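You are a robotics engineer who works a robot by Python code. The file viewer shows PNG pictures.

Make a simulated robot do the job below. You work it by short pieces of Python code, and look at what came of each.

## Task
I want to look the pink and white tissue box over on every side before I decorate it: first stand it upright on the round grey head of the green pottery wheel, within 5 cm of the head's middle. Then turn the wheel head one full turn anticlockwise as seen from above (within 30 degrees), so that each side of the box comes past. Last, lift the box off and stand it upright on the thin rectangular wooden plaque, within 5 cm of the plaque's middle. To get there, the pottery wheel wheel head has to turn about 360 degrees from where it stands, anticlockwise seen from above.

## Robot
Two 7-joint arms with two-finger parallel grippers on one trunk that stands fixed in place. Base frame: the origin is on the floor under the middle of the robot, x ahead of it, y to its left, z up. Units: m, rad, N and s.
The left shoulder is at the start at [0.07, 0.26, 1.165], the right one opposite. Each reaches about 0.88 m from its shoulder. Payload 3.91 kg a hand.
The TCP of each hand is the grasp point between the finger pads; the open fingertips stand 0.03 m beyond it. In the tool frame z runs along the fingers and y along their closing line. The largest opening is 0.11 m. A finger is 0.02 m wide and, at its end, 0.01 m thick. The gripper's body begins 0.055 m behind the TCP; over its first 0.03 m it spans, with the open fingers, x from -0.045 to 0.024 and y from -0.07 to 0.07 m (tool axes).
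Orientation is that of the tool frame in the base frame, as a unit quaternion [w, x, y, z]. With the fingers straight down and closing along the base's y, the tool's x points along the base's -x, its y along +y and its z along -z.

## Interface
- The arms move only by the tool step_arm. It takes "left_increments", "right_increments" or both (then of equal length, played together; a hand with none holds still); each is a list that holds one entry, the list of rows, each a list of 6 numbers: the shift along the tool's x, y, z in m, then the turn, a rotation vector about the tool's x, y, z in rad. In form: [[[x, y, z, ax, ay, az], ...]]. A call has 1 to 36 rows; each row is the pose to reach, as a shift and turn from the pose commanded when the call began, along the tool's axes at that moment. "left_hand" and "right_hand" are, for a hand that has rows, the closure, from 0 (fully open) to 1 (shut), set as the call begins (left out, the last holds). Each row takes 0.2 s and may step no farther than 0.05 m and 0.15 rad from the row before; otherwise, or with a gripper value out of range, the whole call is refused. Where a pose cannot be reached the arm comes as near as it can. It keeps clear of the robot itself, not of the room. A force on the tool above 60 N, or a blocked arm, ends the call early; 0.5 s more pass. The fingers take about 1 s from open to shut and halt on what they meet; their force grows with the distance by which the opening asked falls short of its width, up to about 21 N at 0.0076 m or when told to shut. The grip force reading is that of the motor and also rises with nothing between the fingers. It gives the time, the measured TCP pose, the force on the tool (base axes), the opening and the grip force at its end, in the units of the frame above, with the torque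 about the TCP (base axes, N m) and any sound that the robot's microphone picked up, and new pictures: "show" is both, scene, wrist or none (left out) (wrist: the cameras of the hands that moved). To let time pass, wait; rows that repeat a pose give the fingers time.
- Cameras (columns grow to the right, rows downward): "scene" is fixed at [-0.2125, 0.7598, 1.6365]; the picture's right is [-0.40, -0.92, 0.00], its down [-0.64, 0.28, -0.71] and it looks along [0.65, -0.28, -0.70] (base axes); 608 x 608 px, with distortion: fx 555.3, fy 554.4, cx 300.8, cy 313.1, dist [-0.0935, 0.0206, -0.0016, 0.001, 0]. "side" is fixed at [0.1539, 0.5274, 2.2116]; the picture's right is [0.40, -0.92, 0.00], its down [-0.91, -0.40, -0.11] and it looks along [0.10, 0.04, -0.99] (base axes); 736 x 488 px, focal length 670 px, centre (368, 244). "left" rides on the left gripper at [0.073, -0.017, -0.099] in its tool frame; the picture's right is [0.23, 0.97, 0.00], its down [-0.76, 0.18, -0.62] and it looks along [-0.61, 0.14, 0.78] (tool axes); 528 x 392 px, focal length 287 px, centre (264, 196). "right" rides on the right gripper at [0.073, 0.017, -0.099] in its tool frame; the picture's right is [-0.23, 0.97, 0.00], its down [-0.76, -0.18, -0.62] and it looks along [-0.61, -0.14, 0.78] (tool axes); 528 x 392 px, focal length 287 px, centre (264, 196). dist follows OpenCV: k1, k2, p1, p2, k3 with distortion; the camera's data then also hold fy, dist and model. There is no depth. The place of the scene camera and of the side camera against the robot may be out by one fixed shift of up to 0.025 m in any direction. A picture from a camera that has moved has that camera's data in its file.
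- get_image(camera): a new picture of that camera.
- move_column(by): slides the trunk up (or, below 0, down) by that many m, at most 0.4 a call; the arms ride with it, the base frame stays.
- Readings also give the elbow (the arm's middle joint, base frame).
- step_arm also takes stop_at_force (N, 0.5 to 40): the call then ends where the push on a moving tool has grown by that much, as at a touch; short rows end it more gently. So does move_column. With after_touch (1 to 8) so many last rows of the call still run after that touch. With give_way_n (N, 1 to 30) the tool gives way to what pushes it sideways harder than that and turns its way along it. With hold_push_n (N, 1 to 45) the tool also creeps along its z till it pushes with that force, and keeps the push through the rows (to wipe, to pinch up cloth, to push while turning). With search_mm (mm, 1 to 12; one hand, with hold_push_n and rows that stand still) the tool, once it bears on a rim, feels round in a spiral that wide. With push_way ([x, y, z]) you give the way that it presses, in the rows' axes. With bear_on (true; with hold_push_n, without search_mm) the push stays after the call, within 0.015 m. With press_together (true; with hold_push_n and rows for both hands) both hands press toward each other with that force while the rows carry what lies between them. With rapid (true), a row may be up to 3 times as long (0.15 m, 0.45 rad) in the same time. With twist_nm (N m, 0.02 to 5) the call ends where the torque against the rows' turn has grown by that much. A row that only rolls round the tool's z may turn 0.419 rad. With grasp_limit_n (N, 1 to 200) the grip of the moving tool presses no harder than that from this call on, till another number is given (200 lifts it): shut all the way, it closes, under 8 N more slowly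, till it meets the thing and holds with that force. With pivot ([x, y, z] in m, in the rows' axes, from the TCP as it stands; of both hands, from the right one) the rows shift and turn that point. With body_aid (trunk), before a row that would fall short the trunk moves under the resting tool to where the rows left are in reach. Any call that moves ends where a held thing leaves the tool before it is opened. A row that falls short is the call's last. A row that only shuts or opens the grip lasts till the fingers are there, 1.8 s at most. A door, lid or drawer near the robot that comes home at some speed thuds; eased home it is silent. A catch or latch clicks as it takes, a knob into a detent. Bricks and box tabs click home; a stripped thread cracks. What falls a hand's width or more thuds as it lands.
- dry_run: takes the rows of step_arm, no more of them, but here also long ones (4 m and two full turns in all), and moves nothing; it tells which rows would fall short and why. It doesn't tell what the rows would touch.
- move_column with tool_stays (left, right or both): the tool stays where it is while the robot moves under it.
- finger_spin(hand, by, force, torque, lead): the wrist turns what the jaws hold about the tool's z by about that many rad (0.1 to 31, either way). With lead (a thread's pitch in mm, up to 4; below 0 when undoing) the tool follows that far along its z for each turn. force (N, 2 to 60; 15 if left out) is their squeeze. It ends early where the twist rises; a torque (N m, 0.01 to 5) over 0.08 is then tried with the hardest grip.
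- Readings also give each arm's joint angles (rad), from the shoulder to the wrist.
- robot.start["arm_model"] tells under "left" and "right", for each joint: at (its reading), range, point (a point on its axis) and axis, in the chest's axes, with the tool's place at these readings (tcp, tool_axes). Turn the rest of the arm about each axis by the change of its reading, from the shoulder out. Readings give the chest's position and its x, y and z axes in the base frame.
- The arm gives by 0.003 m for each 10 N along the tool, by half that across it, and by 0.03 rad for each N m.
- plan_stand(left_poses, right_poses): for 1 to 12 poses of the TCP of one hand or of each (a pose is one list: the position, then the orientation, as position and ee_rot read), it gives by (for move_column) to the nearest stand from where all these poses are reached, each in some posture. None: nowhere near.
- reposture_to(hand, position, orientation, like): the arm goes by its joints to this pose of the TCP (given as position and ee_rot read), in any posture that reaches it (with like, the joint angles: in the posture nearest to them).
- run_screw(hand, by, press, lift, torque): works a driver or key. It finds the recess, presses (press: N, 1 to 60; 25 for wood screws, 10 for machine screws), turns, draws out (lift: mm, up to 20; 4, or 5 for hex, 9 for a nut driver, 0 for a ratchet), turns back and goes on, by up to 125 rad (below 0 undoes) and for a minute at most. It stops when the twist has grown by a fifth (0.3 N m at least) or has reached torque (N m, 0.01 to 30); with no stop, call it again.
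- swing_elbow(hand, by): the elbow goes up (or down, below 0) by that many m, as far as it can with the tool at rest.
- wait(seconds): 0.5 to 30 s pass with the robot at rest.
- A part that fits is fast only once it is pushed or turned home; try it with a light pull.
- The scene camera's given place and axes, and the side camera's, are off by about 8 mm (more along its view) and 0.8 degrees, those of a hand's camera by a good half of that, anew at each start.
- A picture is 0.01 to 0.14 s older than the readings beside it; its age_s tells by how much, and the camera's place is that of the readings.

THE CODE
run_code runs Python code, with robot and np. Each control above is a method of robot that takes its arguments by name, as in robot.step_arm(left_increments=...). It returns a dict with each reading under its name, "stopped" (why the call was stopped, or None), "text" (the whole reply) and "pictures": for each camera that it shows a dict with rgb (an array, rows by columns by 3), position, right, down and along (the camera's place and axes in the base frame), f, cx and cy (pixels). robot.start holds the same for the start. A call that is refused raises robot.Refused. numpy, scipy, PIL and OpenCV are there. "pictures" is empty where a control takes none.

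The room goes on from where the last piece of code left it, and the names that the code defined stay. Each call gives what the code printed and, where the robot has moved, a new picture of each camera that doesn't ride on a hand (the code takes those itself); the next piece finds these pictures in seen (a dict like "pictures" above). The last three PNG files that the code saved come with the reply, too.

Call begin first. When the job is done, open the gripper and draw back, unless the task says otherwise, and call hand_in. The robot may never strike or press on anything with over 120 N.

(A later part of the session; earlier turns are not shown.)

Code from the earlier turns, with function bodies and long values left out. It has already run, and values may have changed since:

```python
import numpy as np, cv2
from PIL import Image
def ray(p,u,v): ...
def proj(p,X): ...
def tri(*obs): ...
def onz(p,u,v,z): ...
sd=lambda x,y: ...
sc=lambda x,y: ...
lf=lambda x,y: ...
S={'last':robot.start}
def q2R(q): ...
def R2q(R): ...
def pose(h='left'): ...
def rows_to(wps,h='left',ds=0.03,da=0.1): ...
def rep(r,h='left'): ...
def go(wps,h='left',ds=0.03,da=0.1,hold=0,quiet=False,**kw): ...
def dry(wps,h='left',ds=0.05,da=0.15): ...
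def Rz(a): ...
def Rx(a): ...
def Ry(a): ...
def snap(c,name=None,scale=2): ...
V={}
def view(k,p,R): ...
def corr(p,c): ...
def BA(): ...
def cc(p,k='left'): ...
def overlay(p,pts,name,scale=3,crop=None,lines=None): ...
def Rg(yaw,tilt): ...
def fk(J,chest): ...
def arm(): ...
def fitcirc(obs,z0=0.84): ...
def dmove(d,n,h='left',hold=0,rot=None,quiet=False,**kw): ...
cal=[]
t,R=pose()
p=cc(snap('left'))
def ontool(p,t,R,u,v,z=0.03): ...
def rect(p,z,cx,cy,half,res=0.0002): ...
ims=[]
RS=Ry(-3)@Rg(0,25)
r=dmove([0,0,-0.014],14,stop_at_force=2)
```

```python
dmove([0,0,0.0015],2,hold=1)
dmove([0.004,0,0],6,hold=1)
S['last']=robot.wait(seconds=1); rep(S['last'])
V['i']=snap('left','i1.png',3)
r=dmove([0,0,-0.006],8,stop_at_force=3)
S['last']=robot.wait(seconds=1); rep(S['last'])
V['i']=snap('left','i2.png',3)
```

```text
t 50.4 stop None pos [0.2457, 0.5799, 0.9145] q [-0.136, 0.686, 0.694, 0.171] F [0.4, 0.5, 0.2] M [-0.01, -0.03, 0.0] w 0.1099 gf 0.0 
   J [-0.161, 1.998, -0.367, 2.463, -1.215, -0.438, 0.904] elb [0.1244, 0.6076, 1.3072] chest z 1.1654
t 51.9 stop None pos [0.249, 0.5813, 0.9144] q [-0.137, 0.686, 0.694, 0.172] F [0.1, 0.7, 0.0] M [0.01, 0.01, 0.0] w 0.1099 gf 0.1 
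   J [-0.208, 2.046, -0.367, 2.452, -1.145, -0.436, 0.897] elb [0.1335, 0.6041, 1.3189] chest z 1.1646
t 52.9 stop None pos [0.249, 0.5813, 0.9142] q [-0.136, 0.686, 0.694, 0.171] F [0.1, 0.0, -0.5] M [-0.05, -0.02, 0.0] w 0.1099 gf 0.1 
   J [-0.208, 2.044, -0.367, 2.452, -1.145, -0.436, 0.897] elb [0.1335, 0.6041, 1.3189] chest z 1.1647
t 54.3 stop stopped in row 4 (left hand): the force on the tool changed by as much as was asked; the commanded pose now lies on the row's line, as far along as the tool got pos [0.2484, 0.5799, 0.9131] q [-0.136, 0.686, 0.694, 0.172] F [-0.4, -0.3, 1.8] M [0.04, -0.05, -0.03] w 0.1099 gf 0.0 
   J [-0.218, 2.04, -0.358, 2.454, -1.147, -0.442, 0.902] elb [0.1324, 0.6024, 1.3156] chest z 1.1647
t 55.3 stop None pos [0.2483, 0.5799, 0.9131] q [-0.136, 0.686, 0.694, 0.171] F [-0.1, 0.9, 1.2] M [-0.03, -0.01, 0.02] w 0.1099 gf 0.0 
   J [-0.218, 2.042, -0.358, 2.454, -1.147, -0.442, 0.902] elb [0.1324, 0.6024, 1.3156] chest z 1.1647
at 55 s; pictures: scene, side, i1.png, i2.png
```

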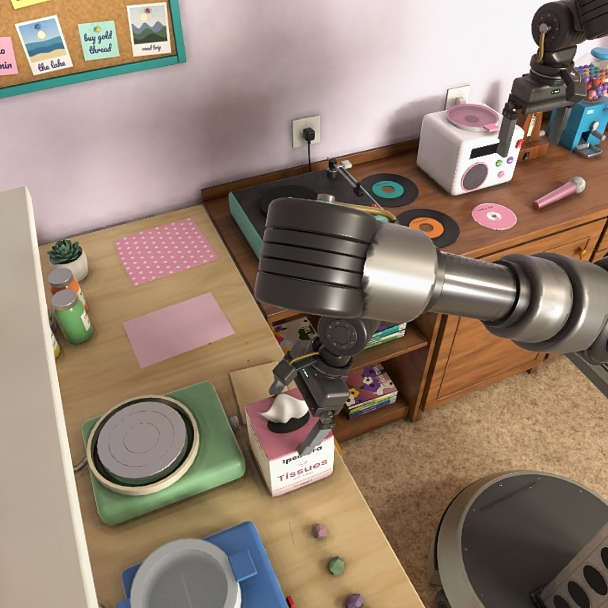

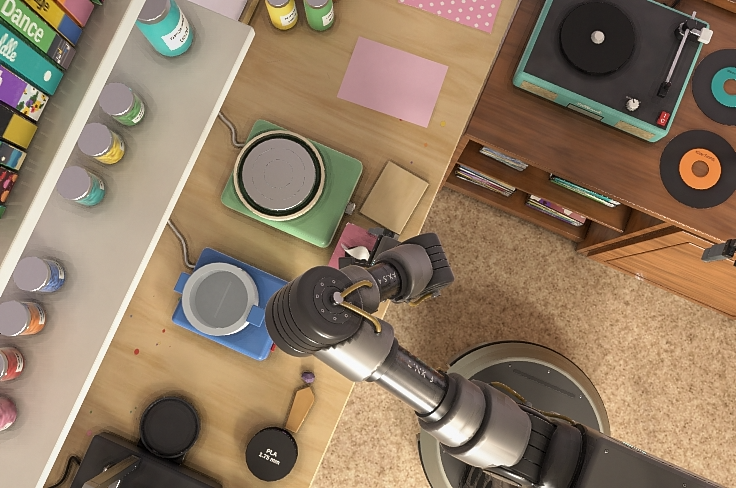

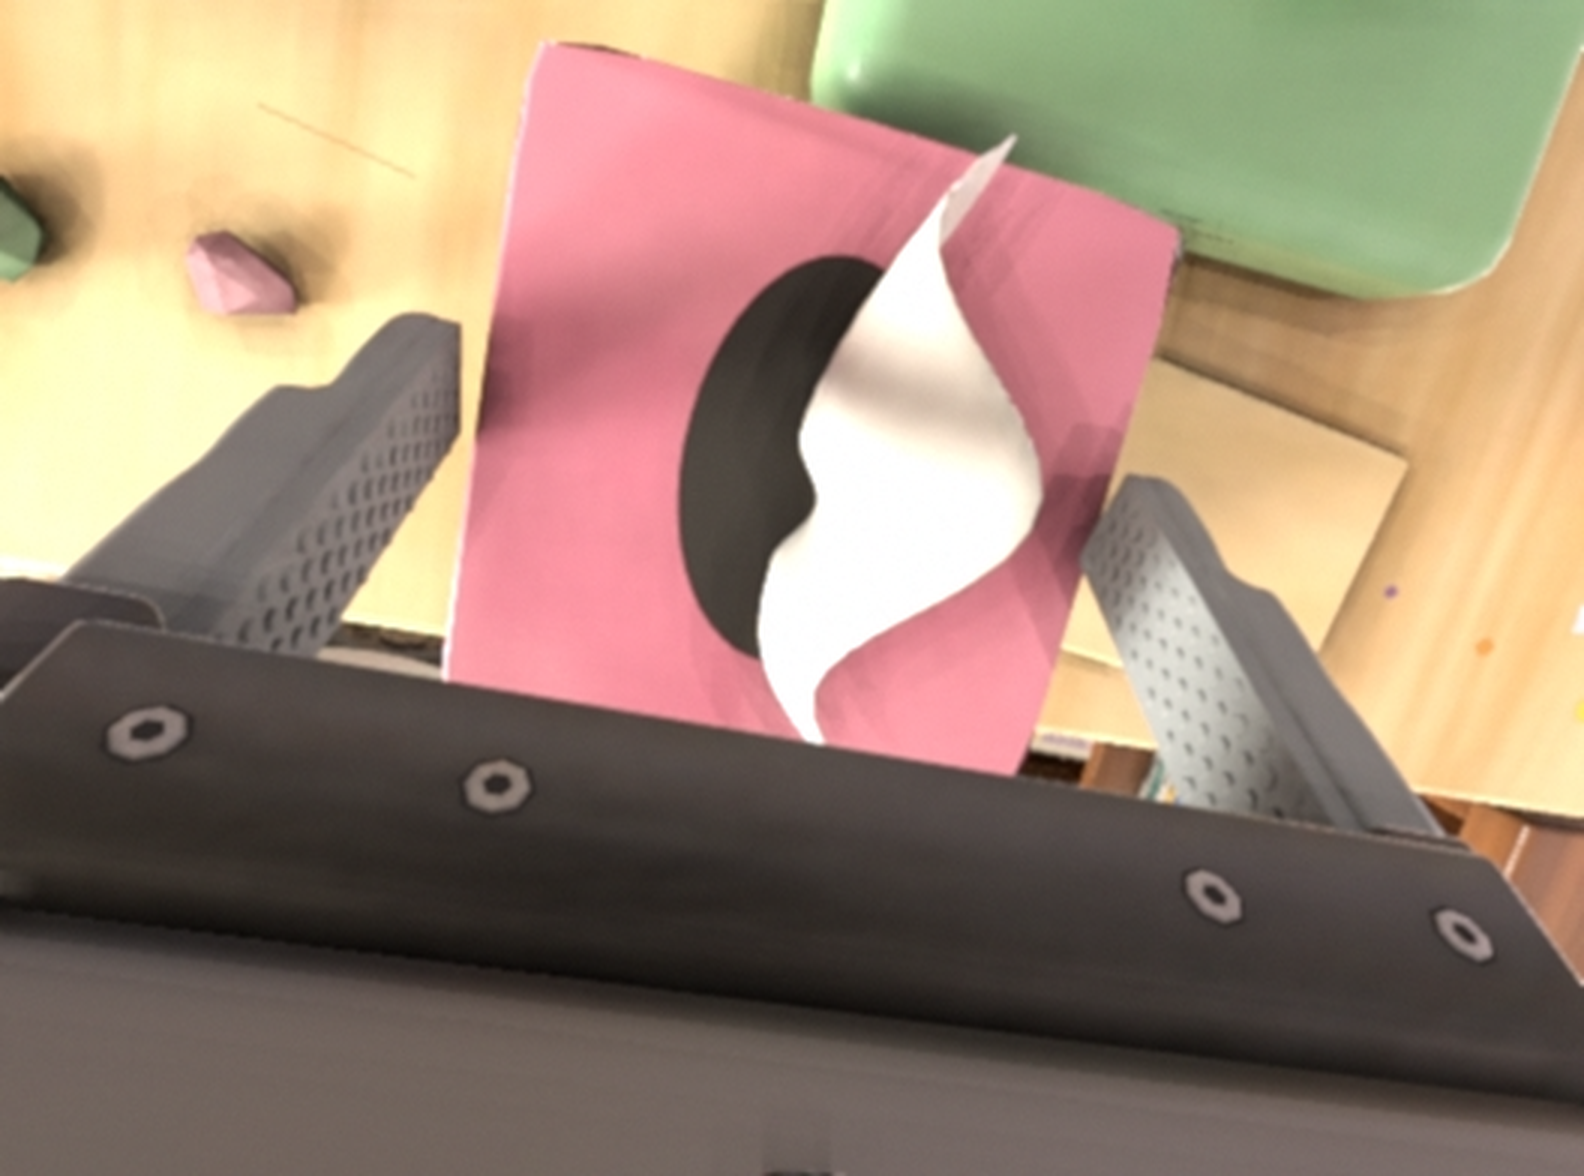

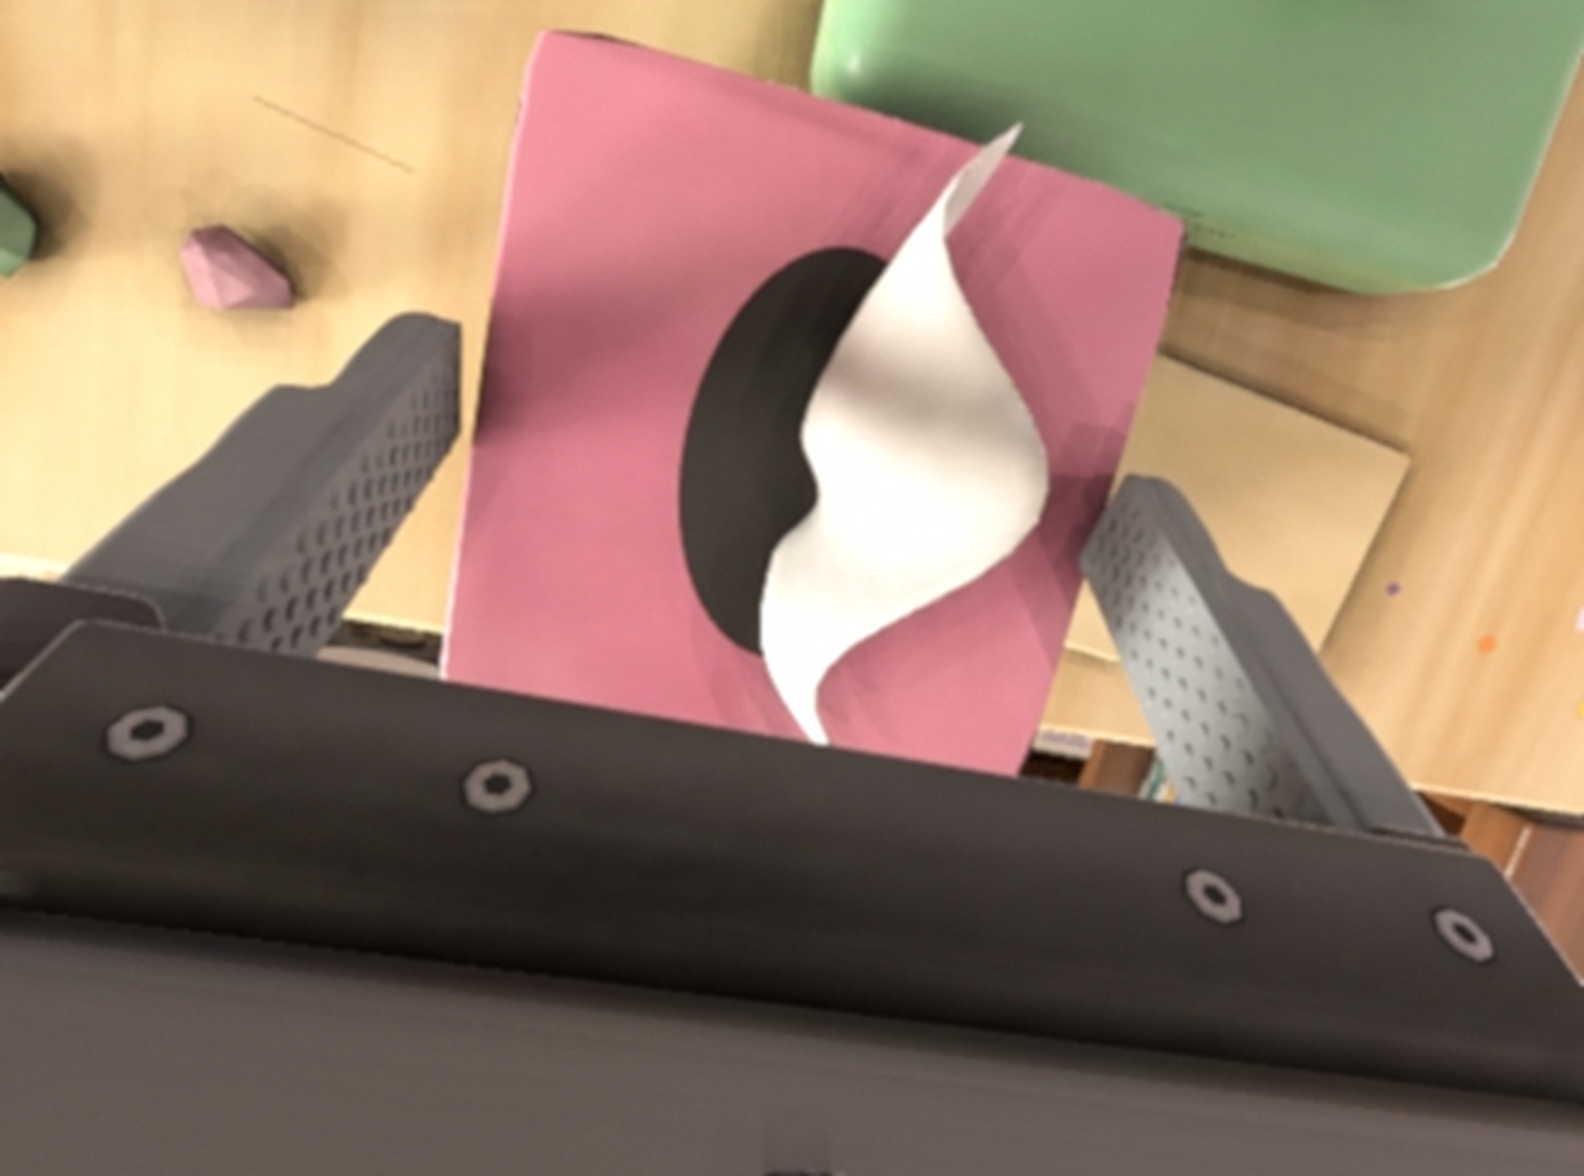

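```python
dmove([-0.002,0,0.004],2)
dmove([0,0.005,0.07],5)
go([([0.239,0.592,0.985],Rg(0,0))],hold=3,left_hand=1.0)
S['last']=robot.wait(seconds=0.5); rep(S['last'])
V['k']=snap('left','i1.png',3)
im=rect(cc(V['k']),0.884,0.251,0.590,0.07).copy(); cv2.rectangle(im,(75,75),(625,625),(0,0,255),1); Image.fromarray(im).save('rect.png')
```

```text
t 56.0 stop None pos [0.2475, 0.5787, 0.918] q [-0.136, 0.686, 0.694, 0.171] F [0.0, -0.5, 0.8] M [-0.03, 0.01, 0.03] w 0.1099 gf 0.0 
   J [-0.197, 2.051, -0.372, 2.463, -1.147, -0.431, 0.902] elb [0.1341, 0.6022, 1.3198] chest z 1.1647
t 57.5 stop None pos [0.2455, 0.5842, 0.9892] q [-0.136, 0.686, 0.694, 0.171] F [0.6, 0.5, -0.6] M [-0.03, 0.04, 0.0] w 0.1099 gf 0.0 
   J [0.049, 2.215, -0.436, 2.485, -1.133, -0.206, 0.826] elb [0.0883, 0.5724, 1.382] chest z 1.1646
t 59.1 stop None pos [0.2408, 0.5939, 0.9814] q [0.0, 0.706, 0.708, 0.002] F [0.5, 0.0, -0.4] M [0.04, 0.0, -0.03] w 0.0001 gf 15.0 
   J [0.347, 2.168, -0.717, 2.183, -1.007, 0.286, 0.386] elb [0.0232, 0.5872, 1.3562] chest z 1.1647
t 59.6 stop None pos [0.2407, 0.594, 0.9813] q [0.0, 0.706, 0.708, 0.002] F [0.4, -0.1, -1.2] M [-0.01, 0.0, -0.01] w 0.0001 gf 15.0 
   J [0.347, 2.168, -0.716, 2.185, -1.007, 0.286, 0.387] elb [0.0232, 0.5872, 1.3562] chest z 1.1647
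at 60 s; pictures: scene, side, i1.png, rect.png
```

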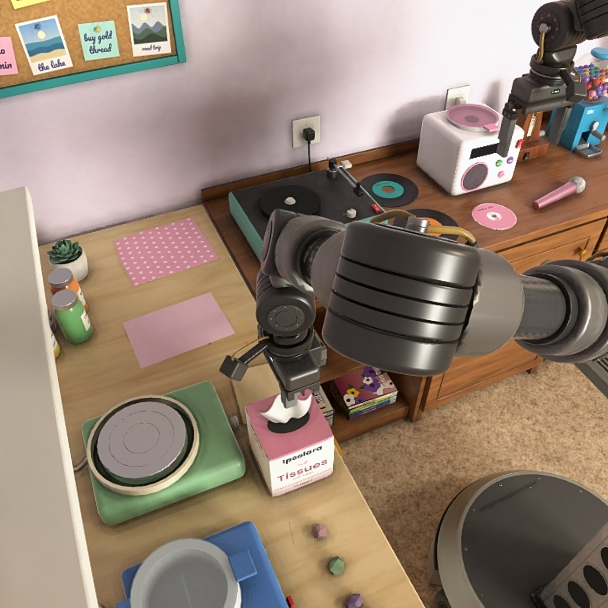

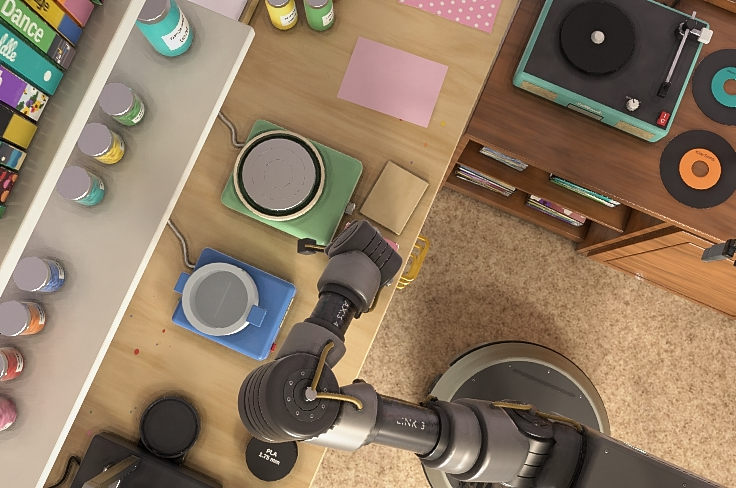

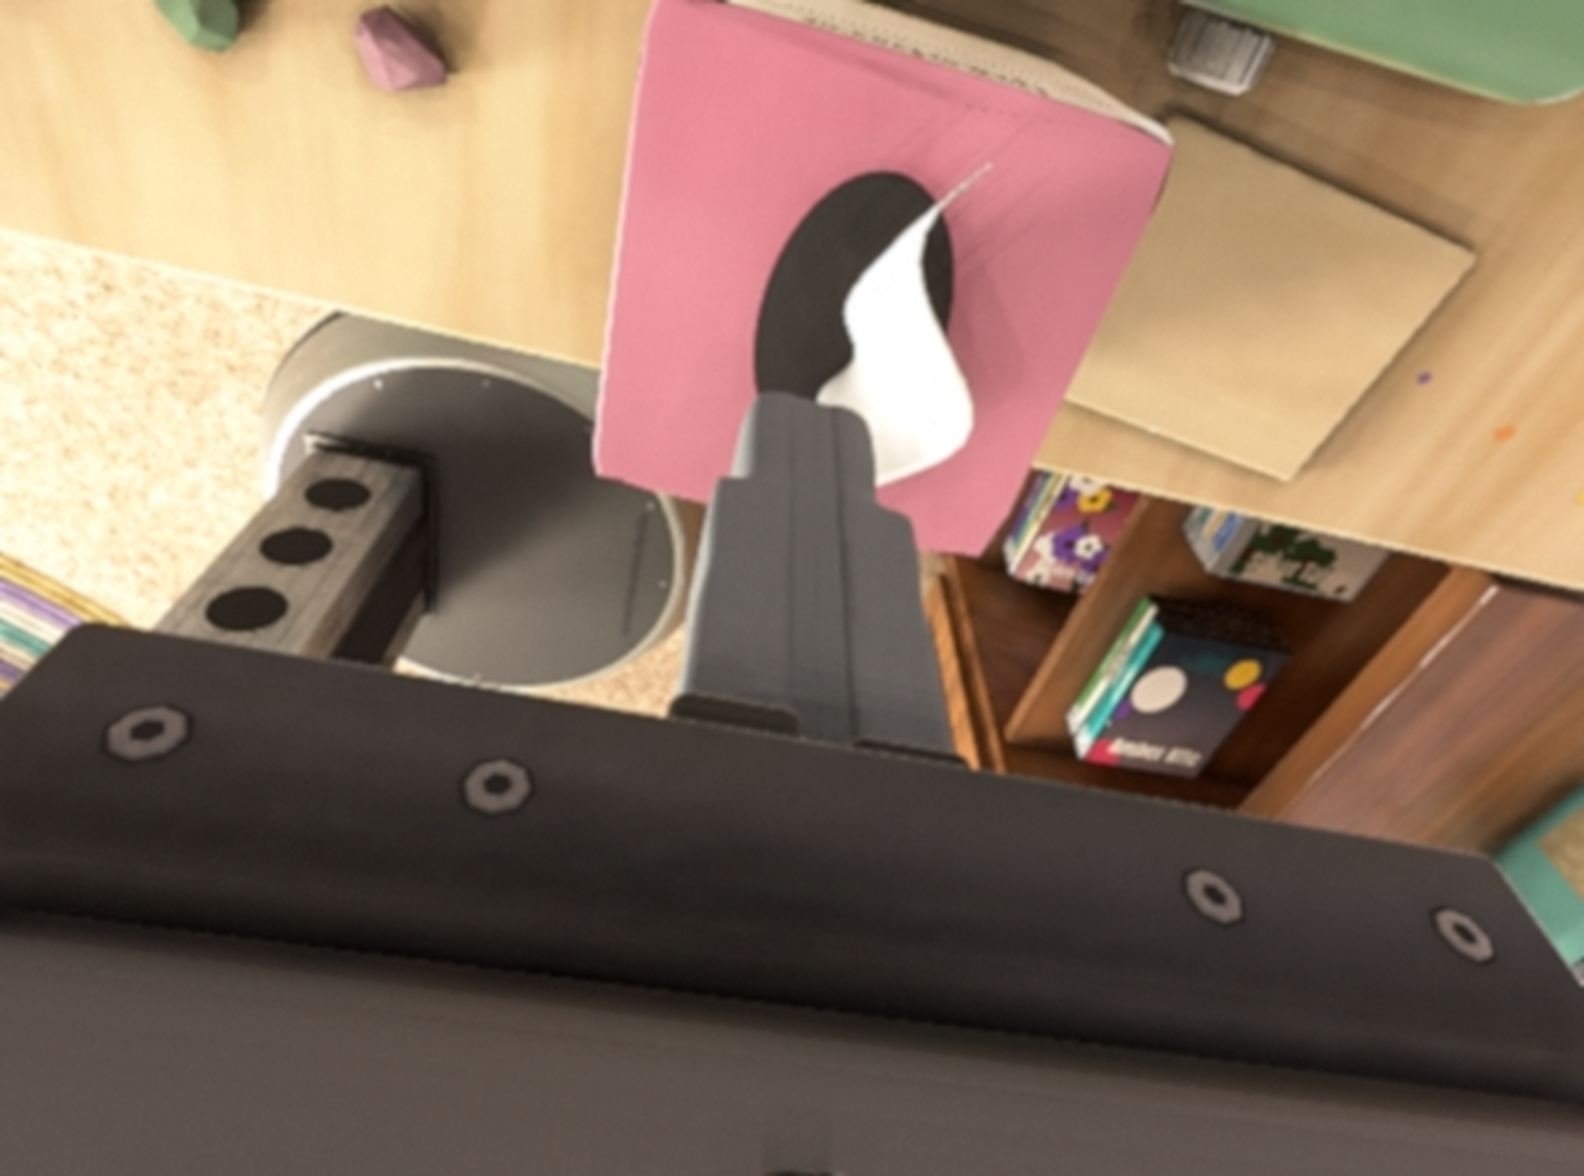

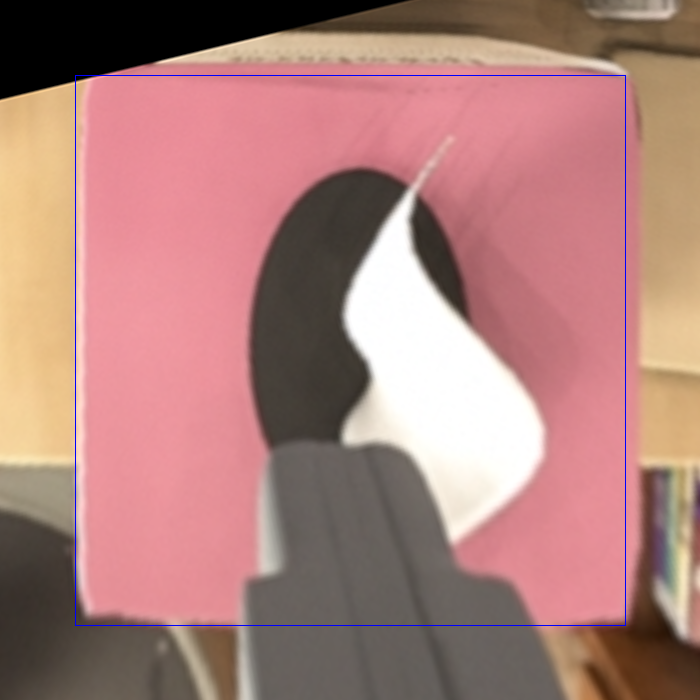

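```python
r=dmove([0.003,0,-0.082],28,stop_at_force=2)
S['last']=robot.wait(seconds=0.5); rep(S['last'])
V['k2']=snap('left','i1.png',2)
```

```text
t 64.1 stop stopped in row 20 (left hand): the force on the tool changed by as much as was asked; the commanded pose now lies on the row's line, as far along as the tool got pos [0.2428, 0.592, 0.9307] q [0.0, 0.706, 0.708, 0.002] F [-1.4, -0.5, 0.4] M [0.01, -0.03, 0.01] w 0.0001 gf 15.0 
   J [0.319, 2.058, -0.785, 2.176, -0.97, 0.152, 0.389] elb [0.042, 0.6038, 1.3204] chest z 1.1646
t 64.7 stop None pos [0.2428, 0.592, 0.9306] q [0.0, 0.706, 0.708, 0.002] F [-0.7, -0.4, 0.6] M [0.01, 0.0, 0.01] w 0.0001 gf 14.9 
   J [0.319, 2.058, -0.785, 2.176, -0.97, 0.152, 0.389] elb [0.042, 0.6038, 1.3204] chest z 1.1647
at 65 s; pictures: scene, side, i1.png
```

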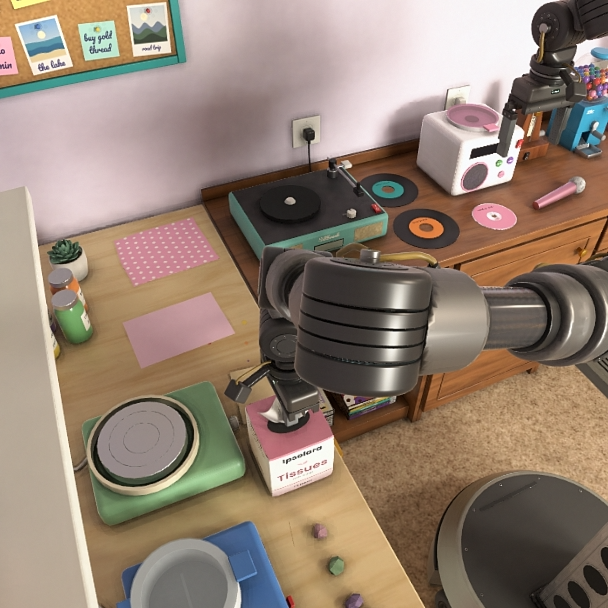

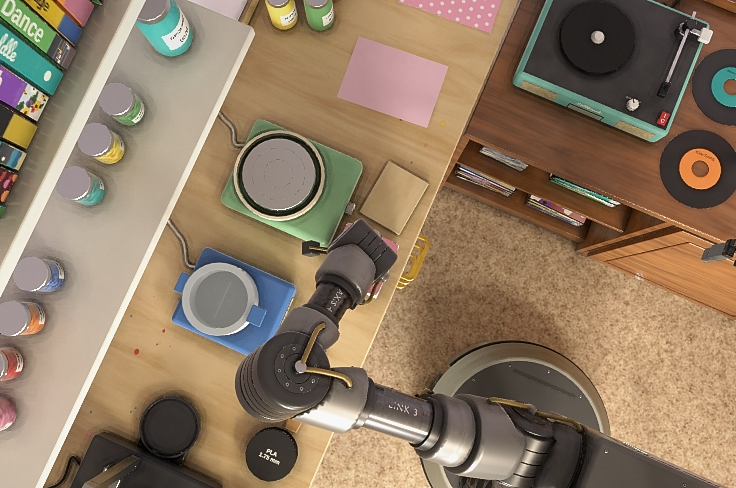

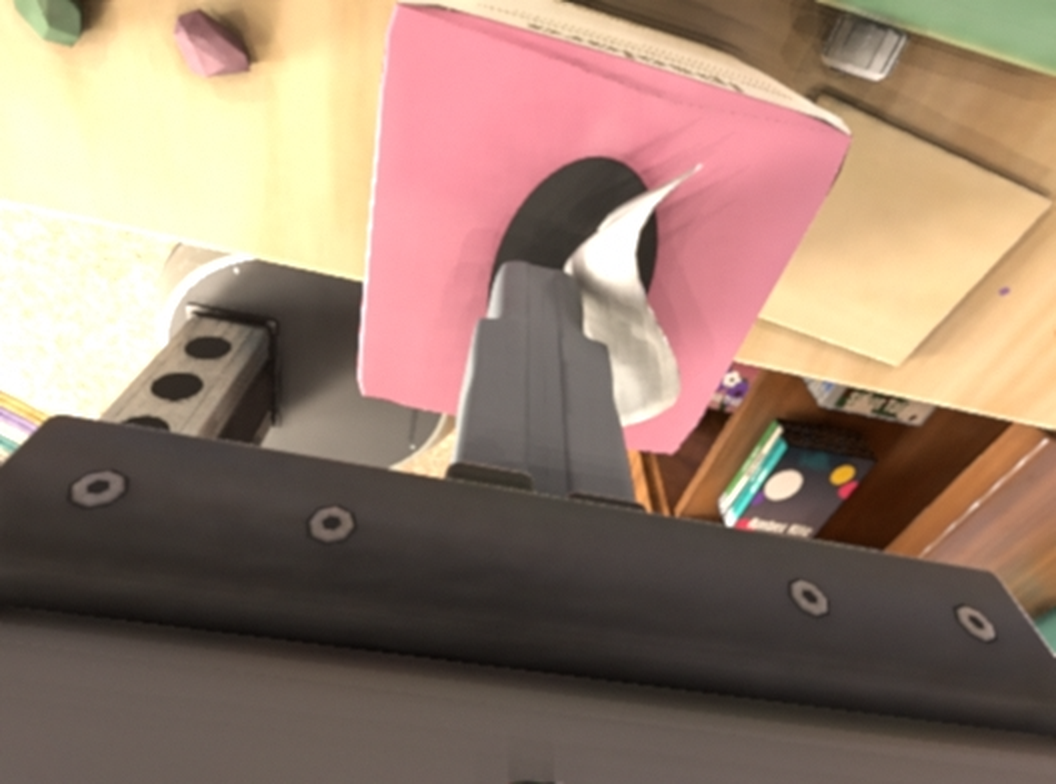

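```python
r=dmove([0,0,-0.005],8,stop_at_force=3)
S['last']=robot.wait(seconds=1.5); rep(S['last'])
V['k3']=snap('left','i1.png',2)
```

```text
t 66.1 stop stopped in row 5 (left hand): the force on the tool changed by as much as was asked; the commanded pose now lies on the row's line, as far along as the tool got pos [0.2413, 0.5922, 0.9306] q [0.0, 0.706, 0.708, 0.002] F [-0.2, 0.0, 1.1] M [-0.02, -0.03, -0.05] w 0.0001 gf 15.0 
   J [0.323, 2.059, -0.791, 2.175, -0.969, 0.152, 0.386] elb [0.0419, 0.6068, 1.3245] chest z 1.1646
t 67.6 stop None pos [0.2419, 0.591, 0.9302] q [0.0, 0.706, 0.708, 0.002] F [-0.8, 0.6, 1.1] M [0.0, -0.03, 0.01] w 0.0001 gf 14.8 
   J [0.321, 2.058, -0.785, 2.176, -0.97, 0.152, 0.391] elb [0.0401, 0.6056, 1.3187] chest z 1.1647
at 68 s; pictures: scene, side, i1.png
```

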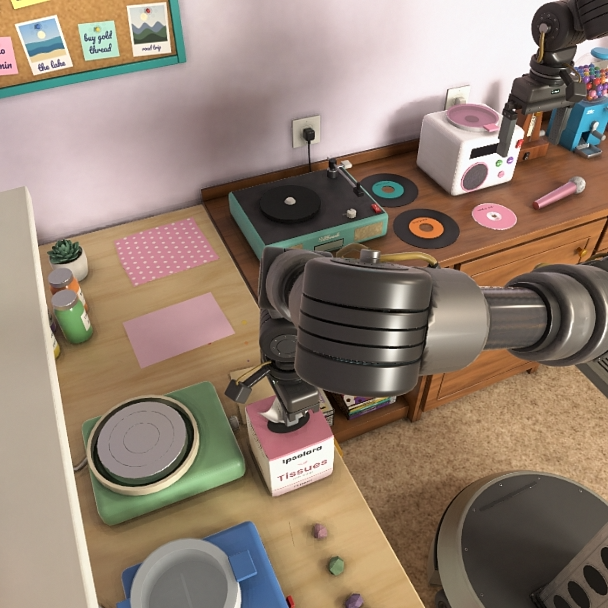

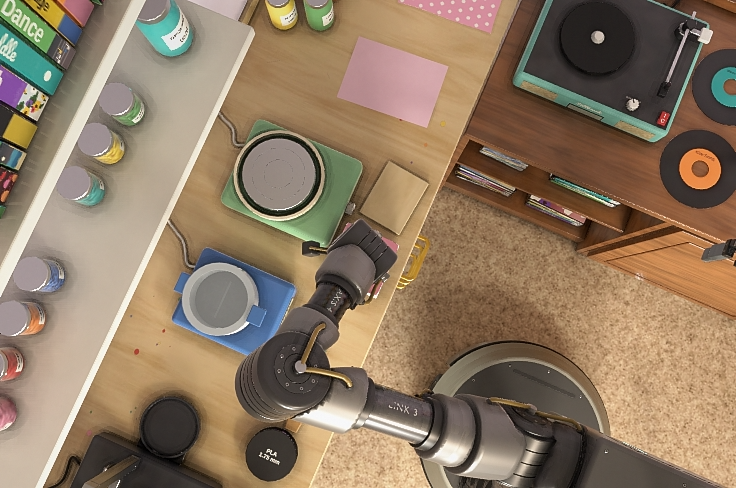

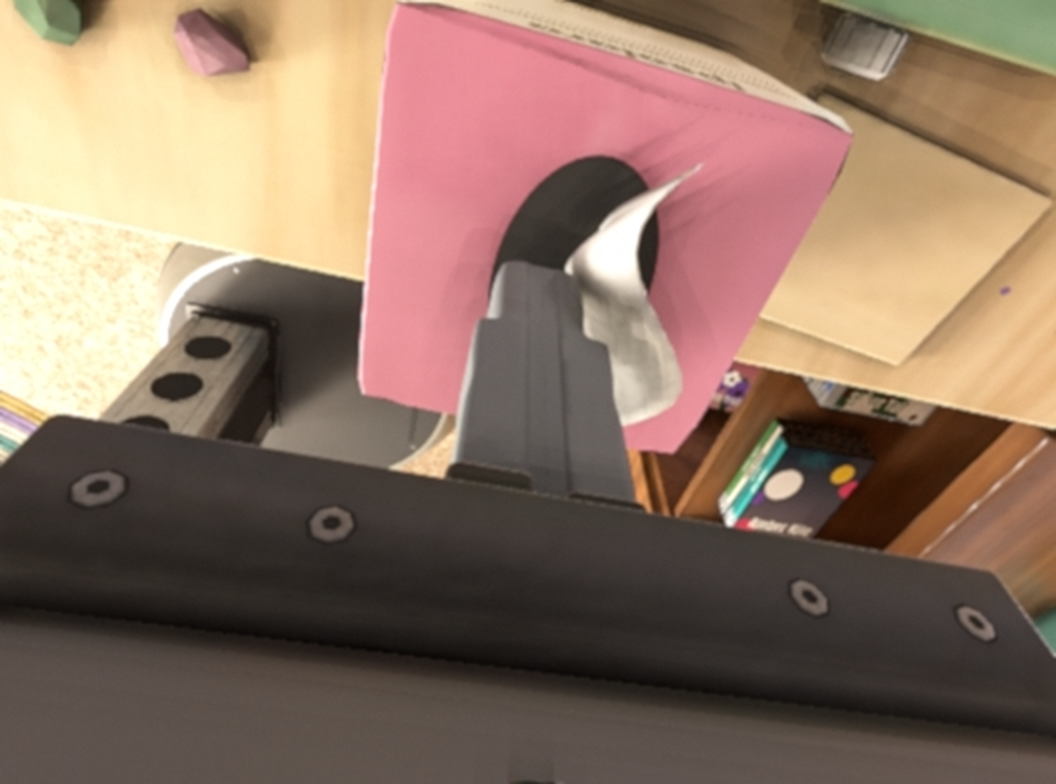

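```python
dmove([-0.002,0,0.06],5)
RT=Ry(18)@Rg(0,20); zt=RT[:,2]
G0=np.array([0.2657,0.5867,0.926])
print(zt)
dry([(G0-0.05*zt,RT),(G0,RT),(G0+[0,0,0.1],RT),(G0+[0.097,0.229,0.1],RT),(G0+[0.097,0.229,0.075],RT),(G0+[0.097,0.229,0.13],RT)])
go([(G0-0.055*zt,RT)],hold=3,left_hand=0.68)
S['last']=robot.wait(seconds=0.5); rep(S['last'])
V['l']=snap('left','i1.png',3); V['l']['tcp']=pose()
```

```text
t 69.0 stop None pos [0.2415, 0.5923, 0.9906] q [0.0, 0.706, 0.708, 0.002] F [-0.3, 0.6, 0.3] M [0.0, 0.03, -0.03] w 0.0001 gf 15.0 
   J [0.353, 2.18, -0.705, 2.189, -1.014, 0.302, 0.389] elb [0.0234, 0.5834, 1.362] chest z 1.1646
[-0.2904  0.342  -0.8937]
every row is in reach
t 71.0 stop None pos [0.2817, 0.5678, 0.9742] q [-0.23, 0.709, 0.667, 0.01] F [-0.5, 0.7, 0.0] M [-0.02, -0.01, -0.01] w 0.0351 gf 0.1 
   J [-0.438, 2.288, -0.066, 2.224, -1.201, 0.18, 0.731] elb [0.2057, 0.5459, 1.375] chest z 1.1647
t 71.5 stop None pos [0.2818, 0.5679, 0.9741] q [-0.23, 0.709, 0.667, 0.01] F [-0.5, -0.7, 0.6] M [0.02, -0.05, 0.03] w 0.0351 gf 0.0 
   J [-0.438, 2.288, -0.066, 2.224, -1.201, 0.18, 0.731] elb [0.2057, 0.5459, 1.375] chest z 1.1647
at 71 s; pictures: scene, side, i1.png
```

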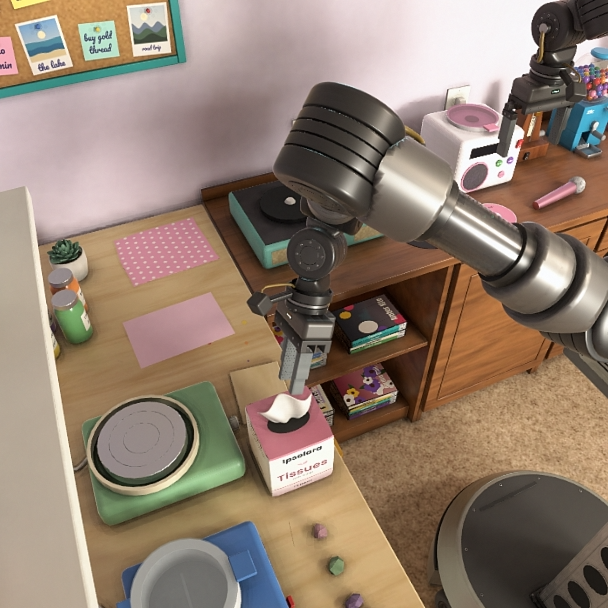

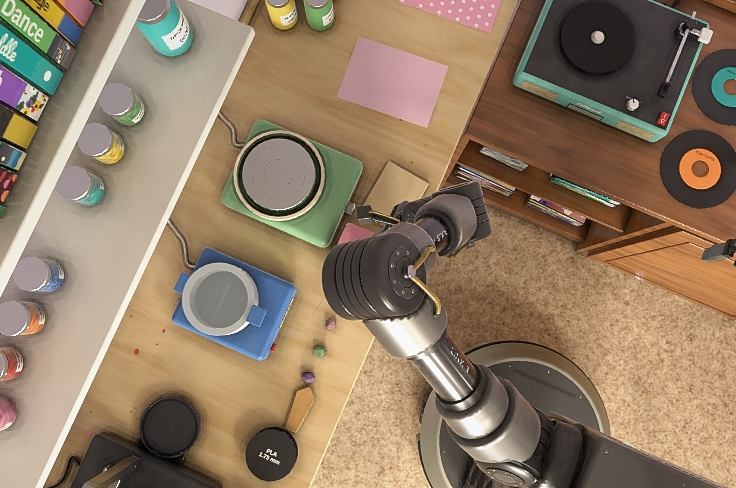

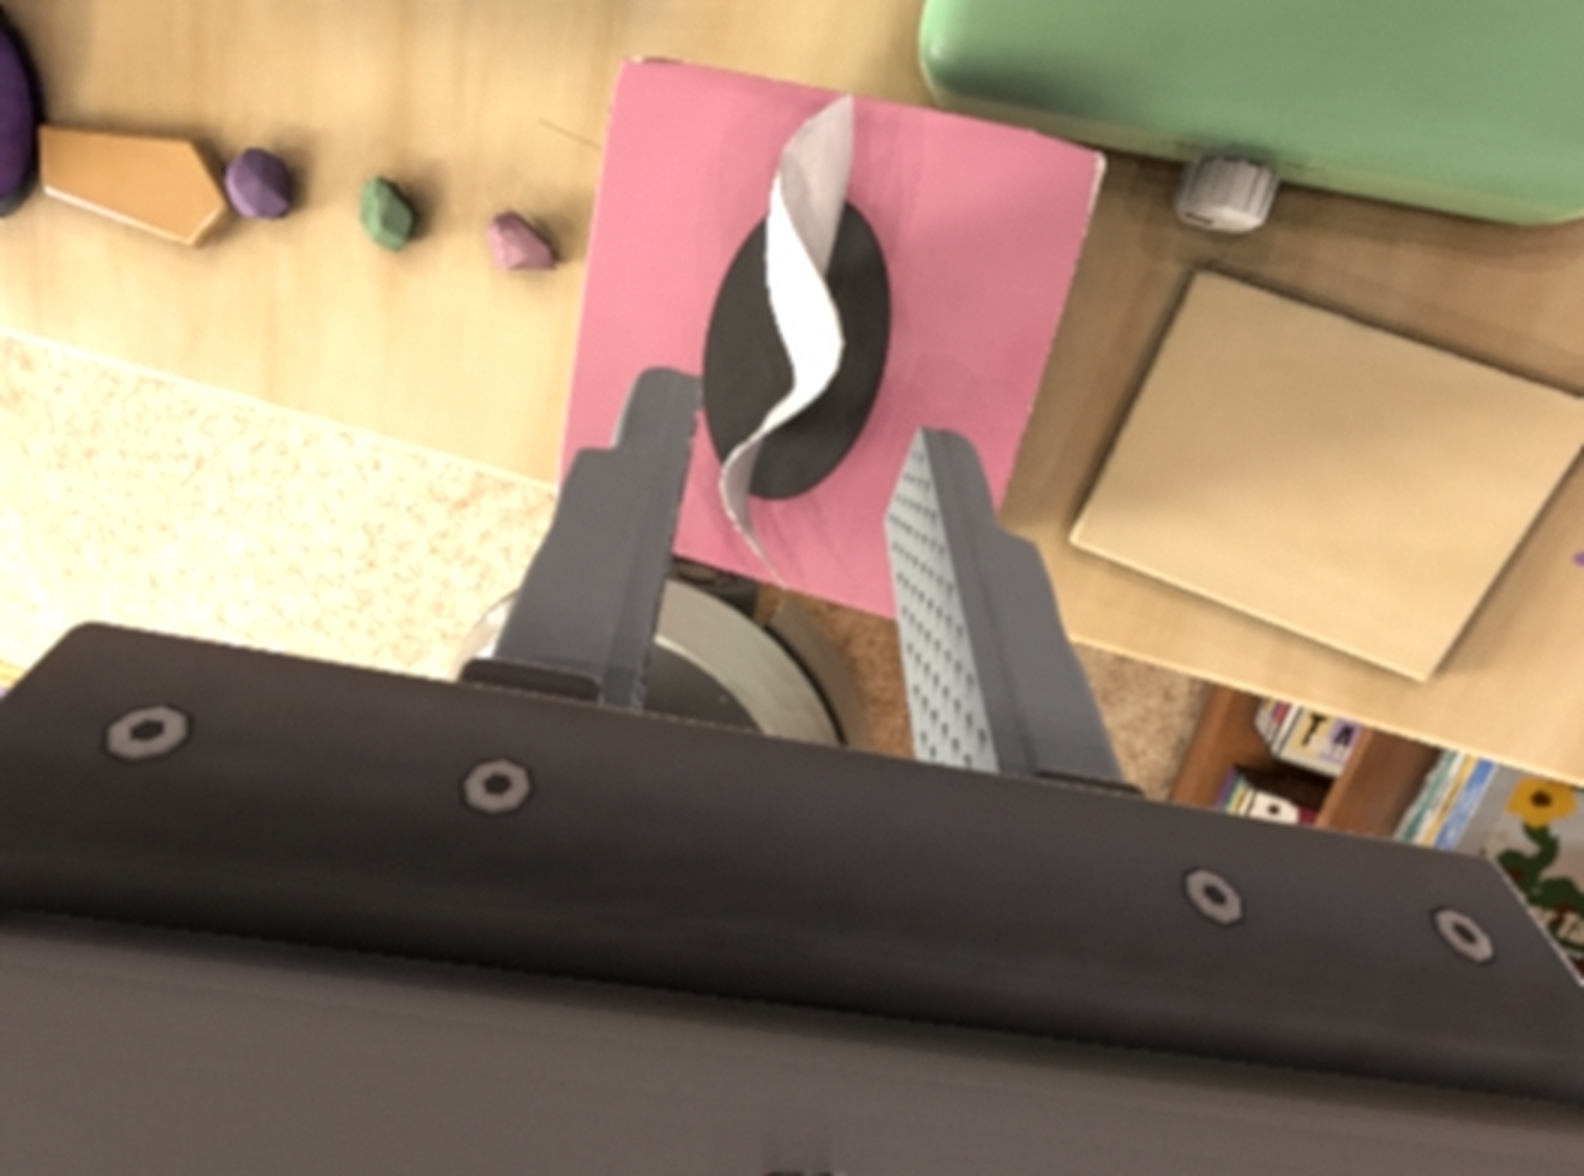

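```python
r=go([(G0,RT)],ds=0.003,stop_at_force=2.5)
S['last']=robot.wait(seconds=0.5); rep(S['last'])
V['m']=snap('left','i1.png',3); V['m']['tcp']=pose()
```

```text
t 75.6 stop None pos [0.2648, 0.5864, 0.9256] q [-0.232, 0.707, 0.668, 0.013] F [-0.5, -0.5, -0.2] M [0.03, 0.0, 0.01] w 0.0351 gf 0.1 
   J [-0.518, 2.194, -0.112, 2.201, -1.171, 0.033, 0.717] elb [0.2058, 0.5699, 1.3382] chest z 1.1647
t 76.1 stop None pos [0.2648, 0.5862, 0.9257] q [-0.232, 0.707, 0.668, 0.013] F [-0.4, 0.0, -0.3] M [-0.03, 0.0, 0.01] w 0.0351 gf 0.0 
   J [-0.518, 2.196, -0.112, 2.201, -1.171, 0.033, 0.717] elb [0.2058, 0.5699, 1.3382] chest z 1.1647
at 76 s; pictures: scene, side, i1.png
```

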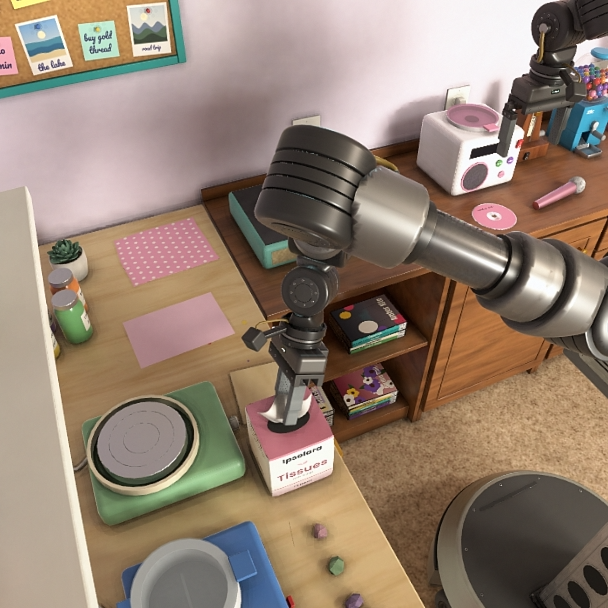

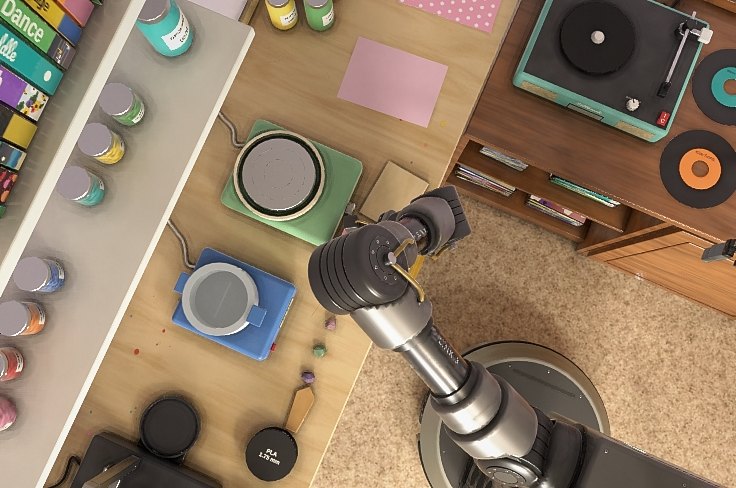

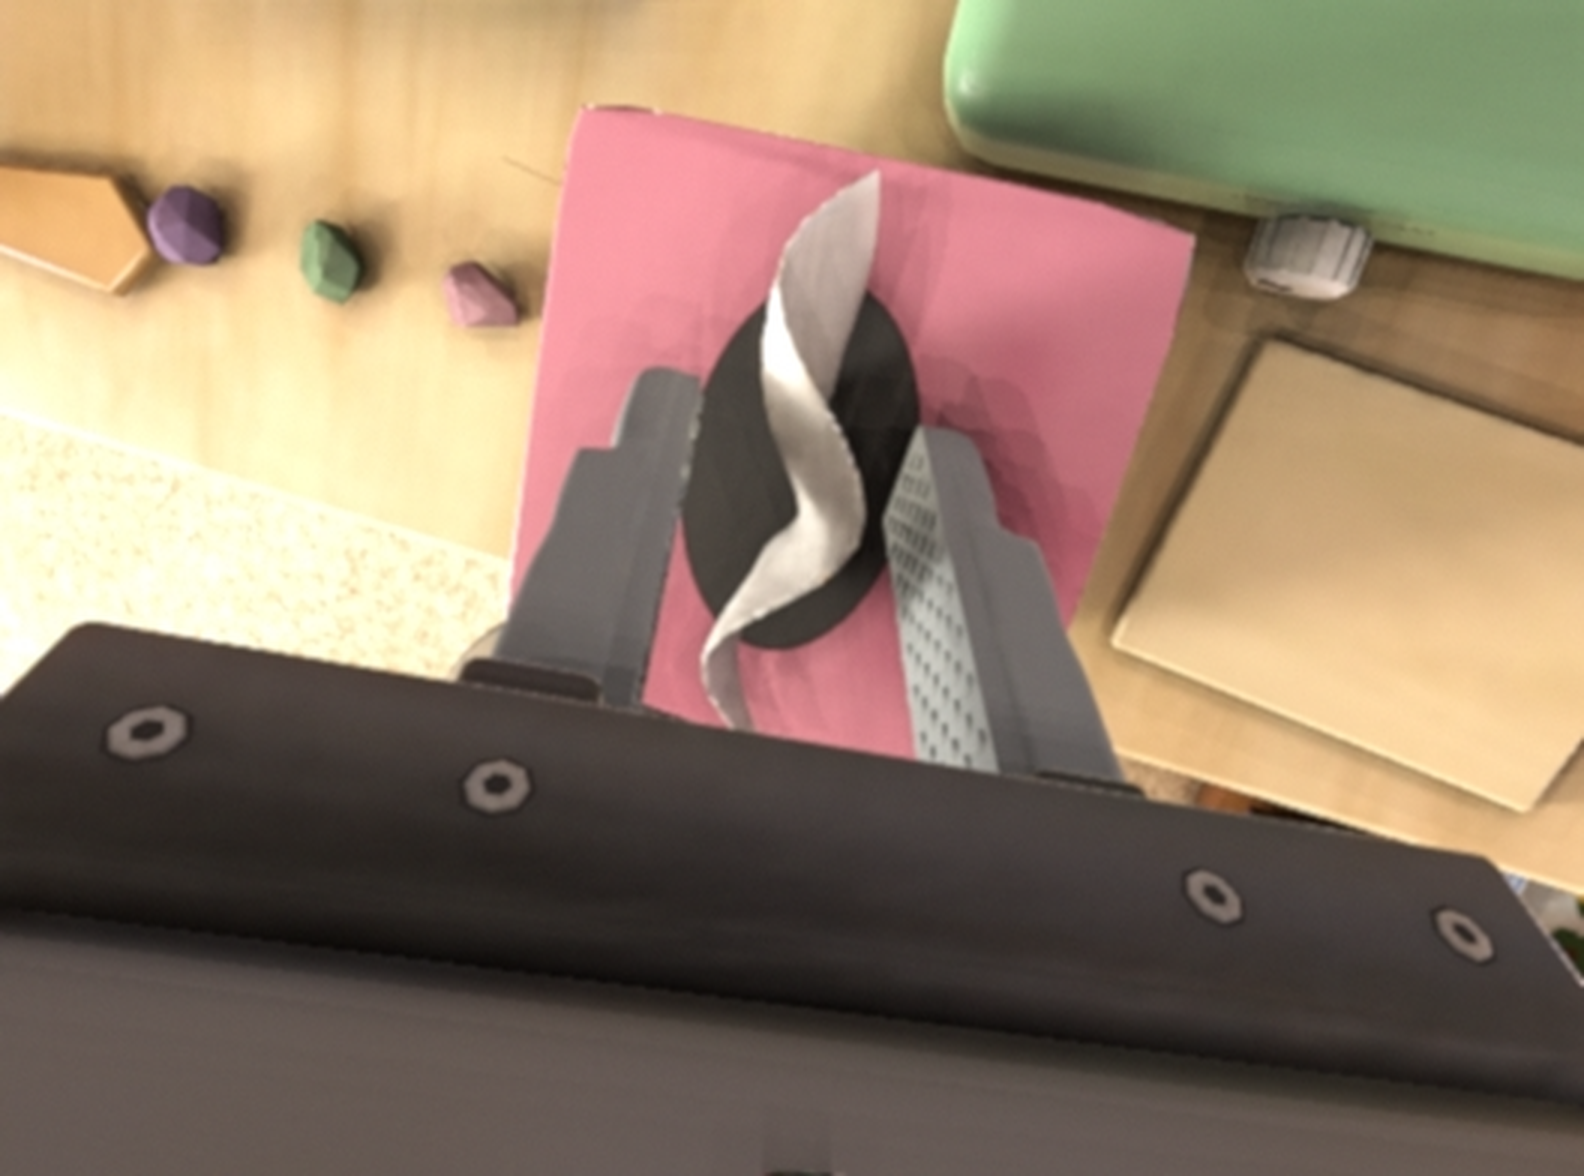

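```python
def grip(c,n=5,**kw):
    r=robot.step_arm(left_increments=[[[0]*6]*n],left_hand=c,**kw); S['last']=r; rep(r); return r
grip(0.80,3)
snap('left','i1.png',2)
grip(1.0,8,grasp_limit_n=4)
V['n']=snap('left','i2.png',2); V['n']['tcp']=pose()
```

```text
t 77.3 stop None pos [0.265, 0.5865, 0.9255] q [-0.233, 0.704, 0.671, 0.012] F [0.0, 0.1, 0.2] M [-0.02, 0.02, 0.0] w 0.0219 gf 0.2 
   J [-0.52, 2.194, -0.112, 2.196, -1.171, 0.038, 0.721] elb [0.2058, 0.5699, 1.3382] chest z 1.1647
t 79.5 stop None pos [0.2668, 0.5873, 0.926] q [-0.232, 0.705, 0.67, 0.011] F [-0.2, -1.1, 0.3] M [0.04, 0.04, -0.01] w 0.0187 gf 4.7 
   J [-0.52, 2.196, -0.112, 2.192, -1.171, 0.044, 0.716] elb [0.2058, 0.5699, 1.3382] chest z 1.1647
at 80 s; pictures: scene, side, i1.png, i2.png
```

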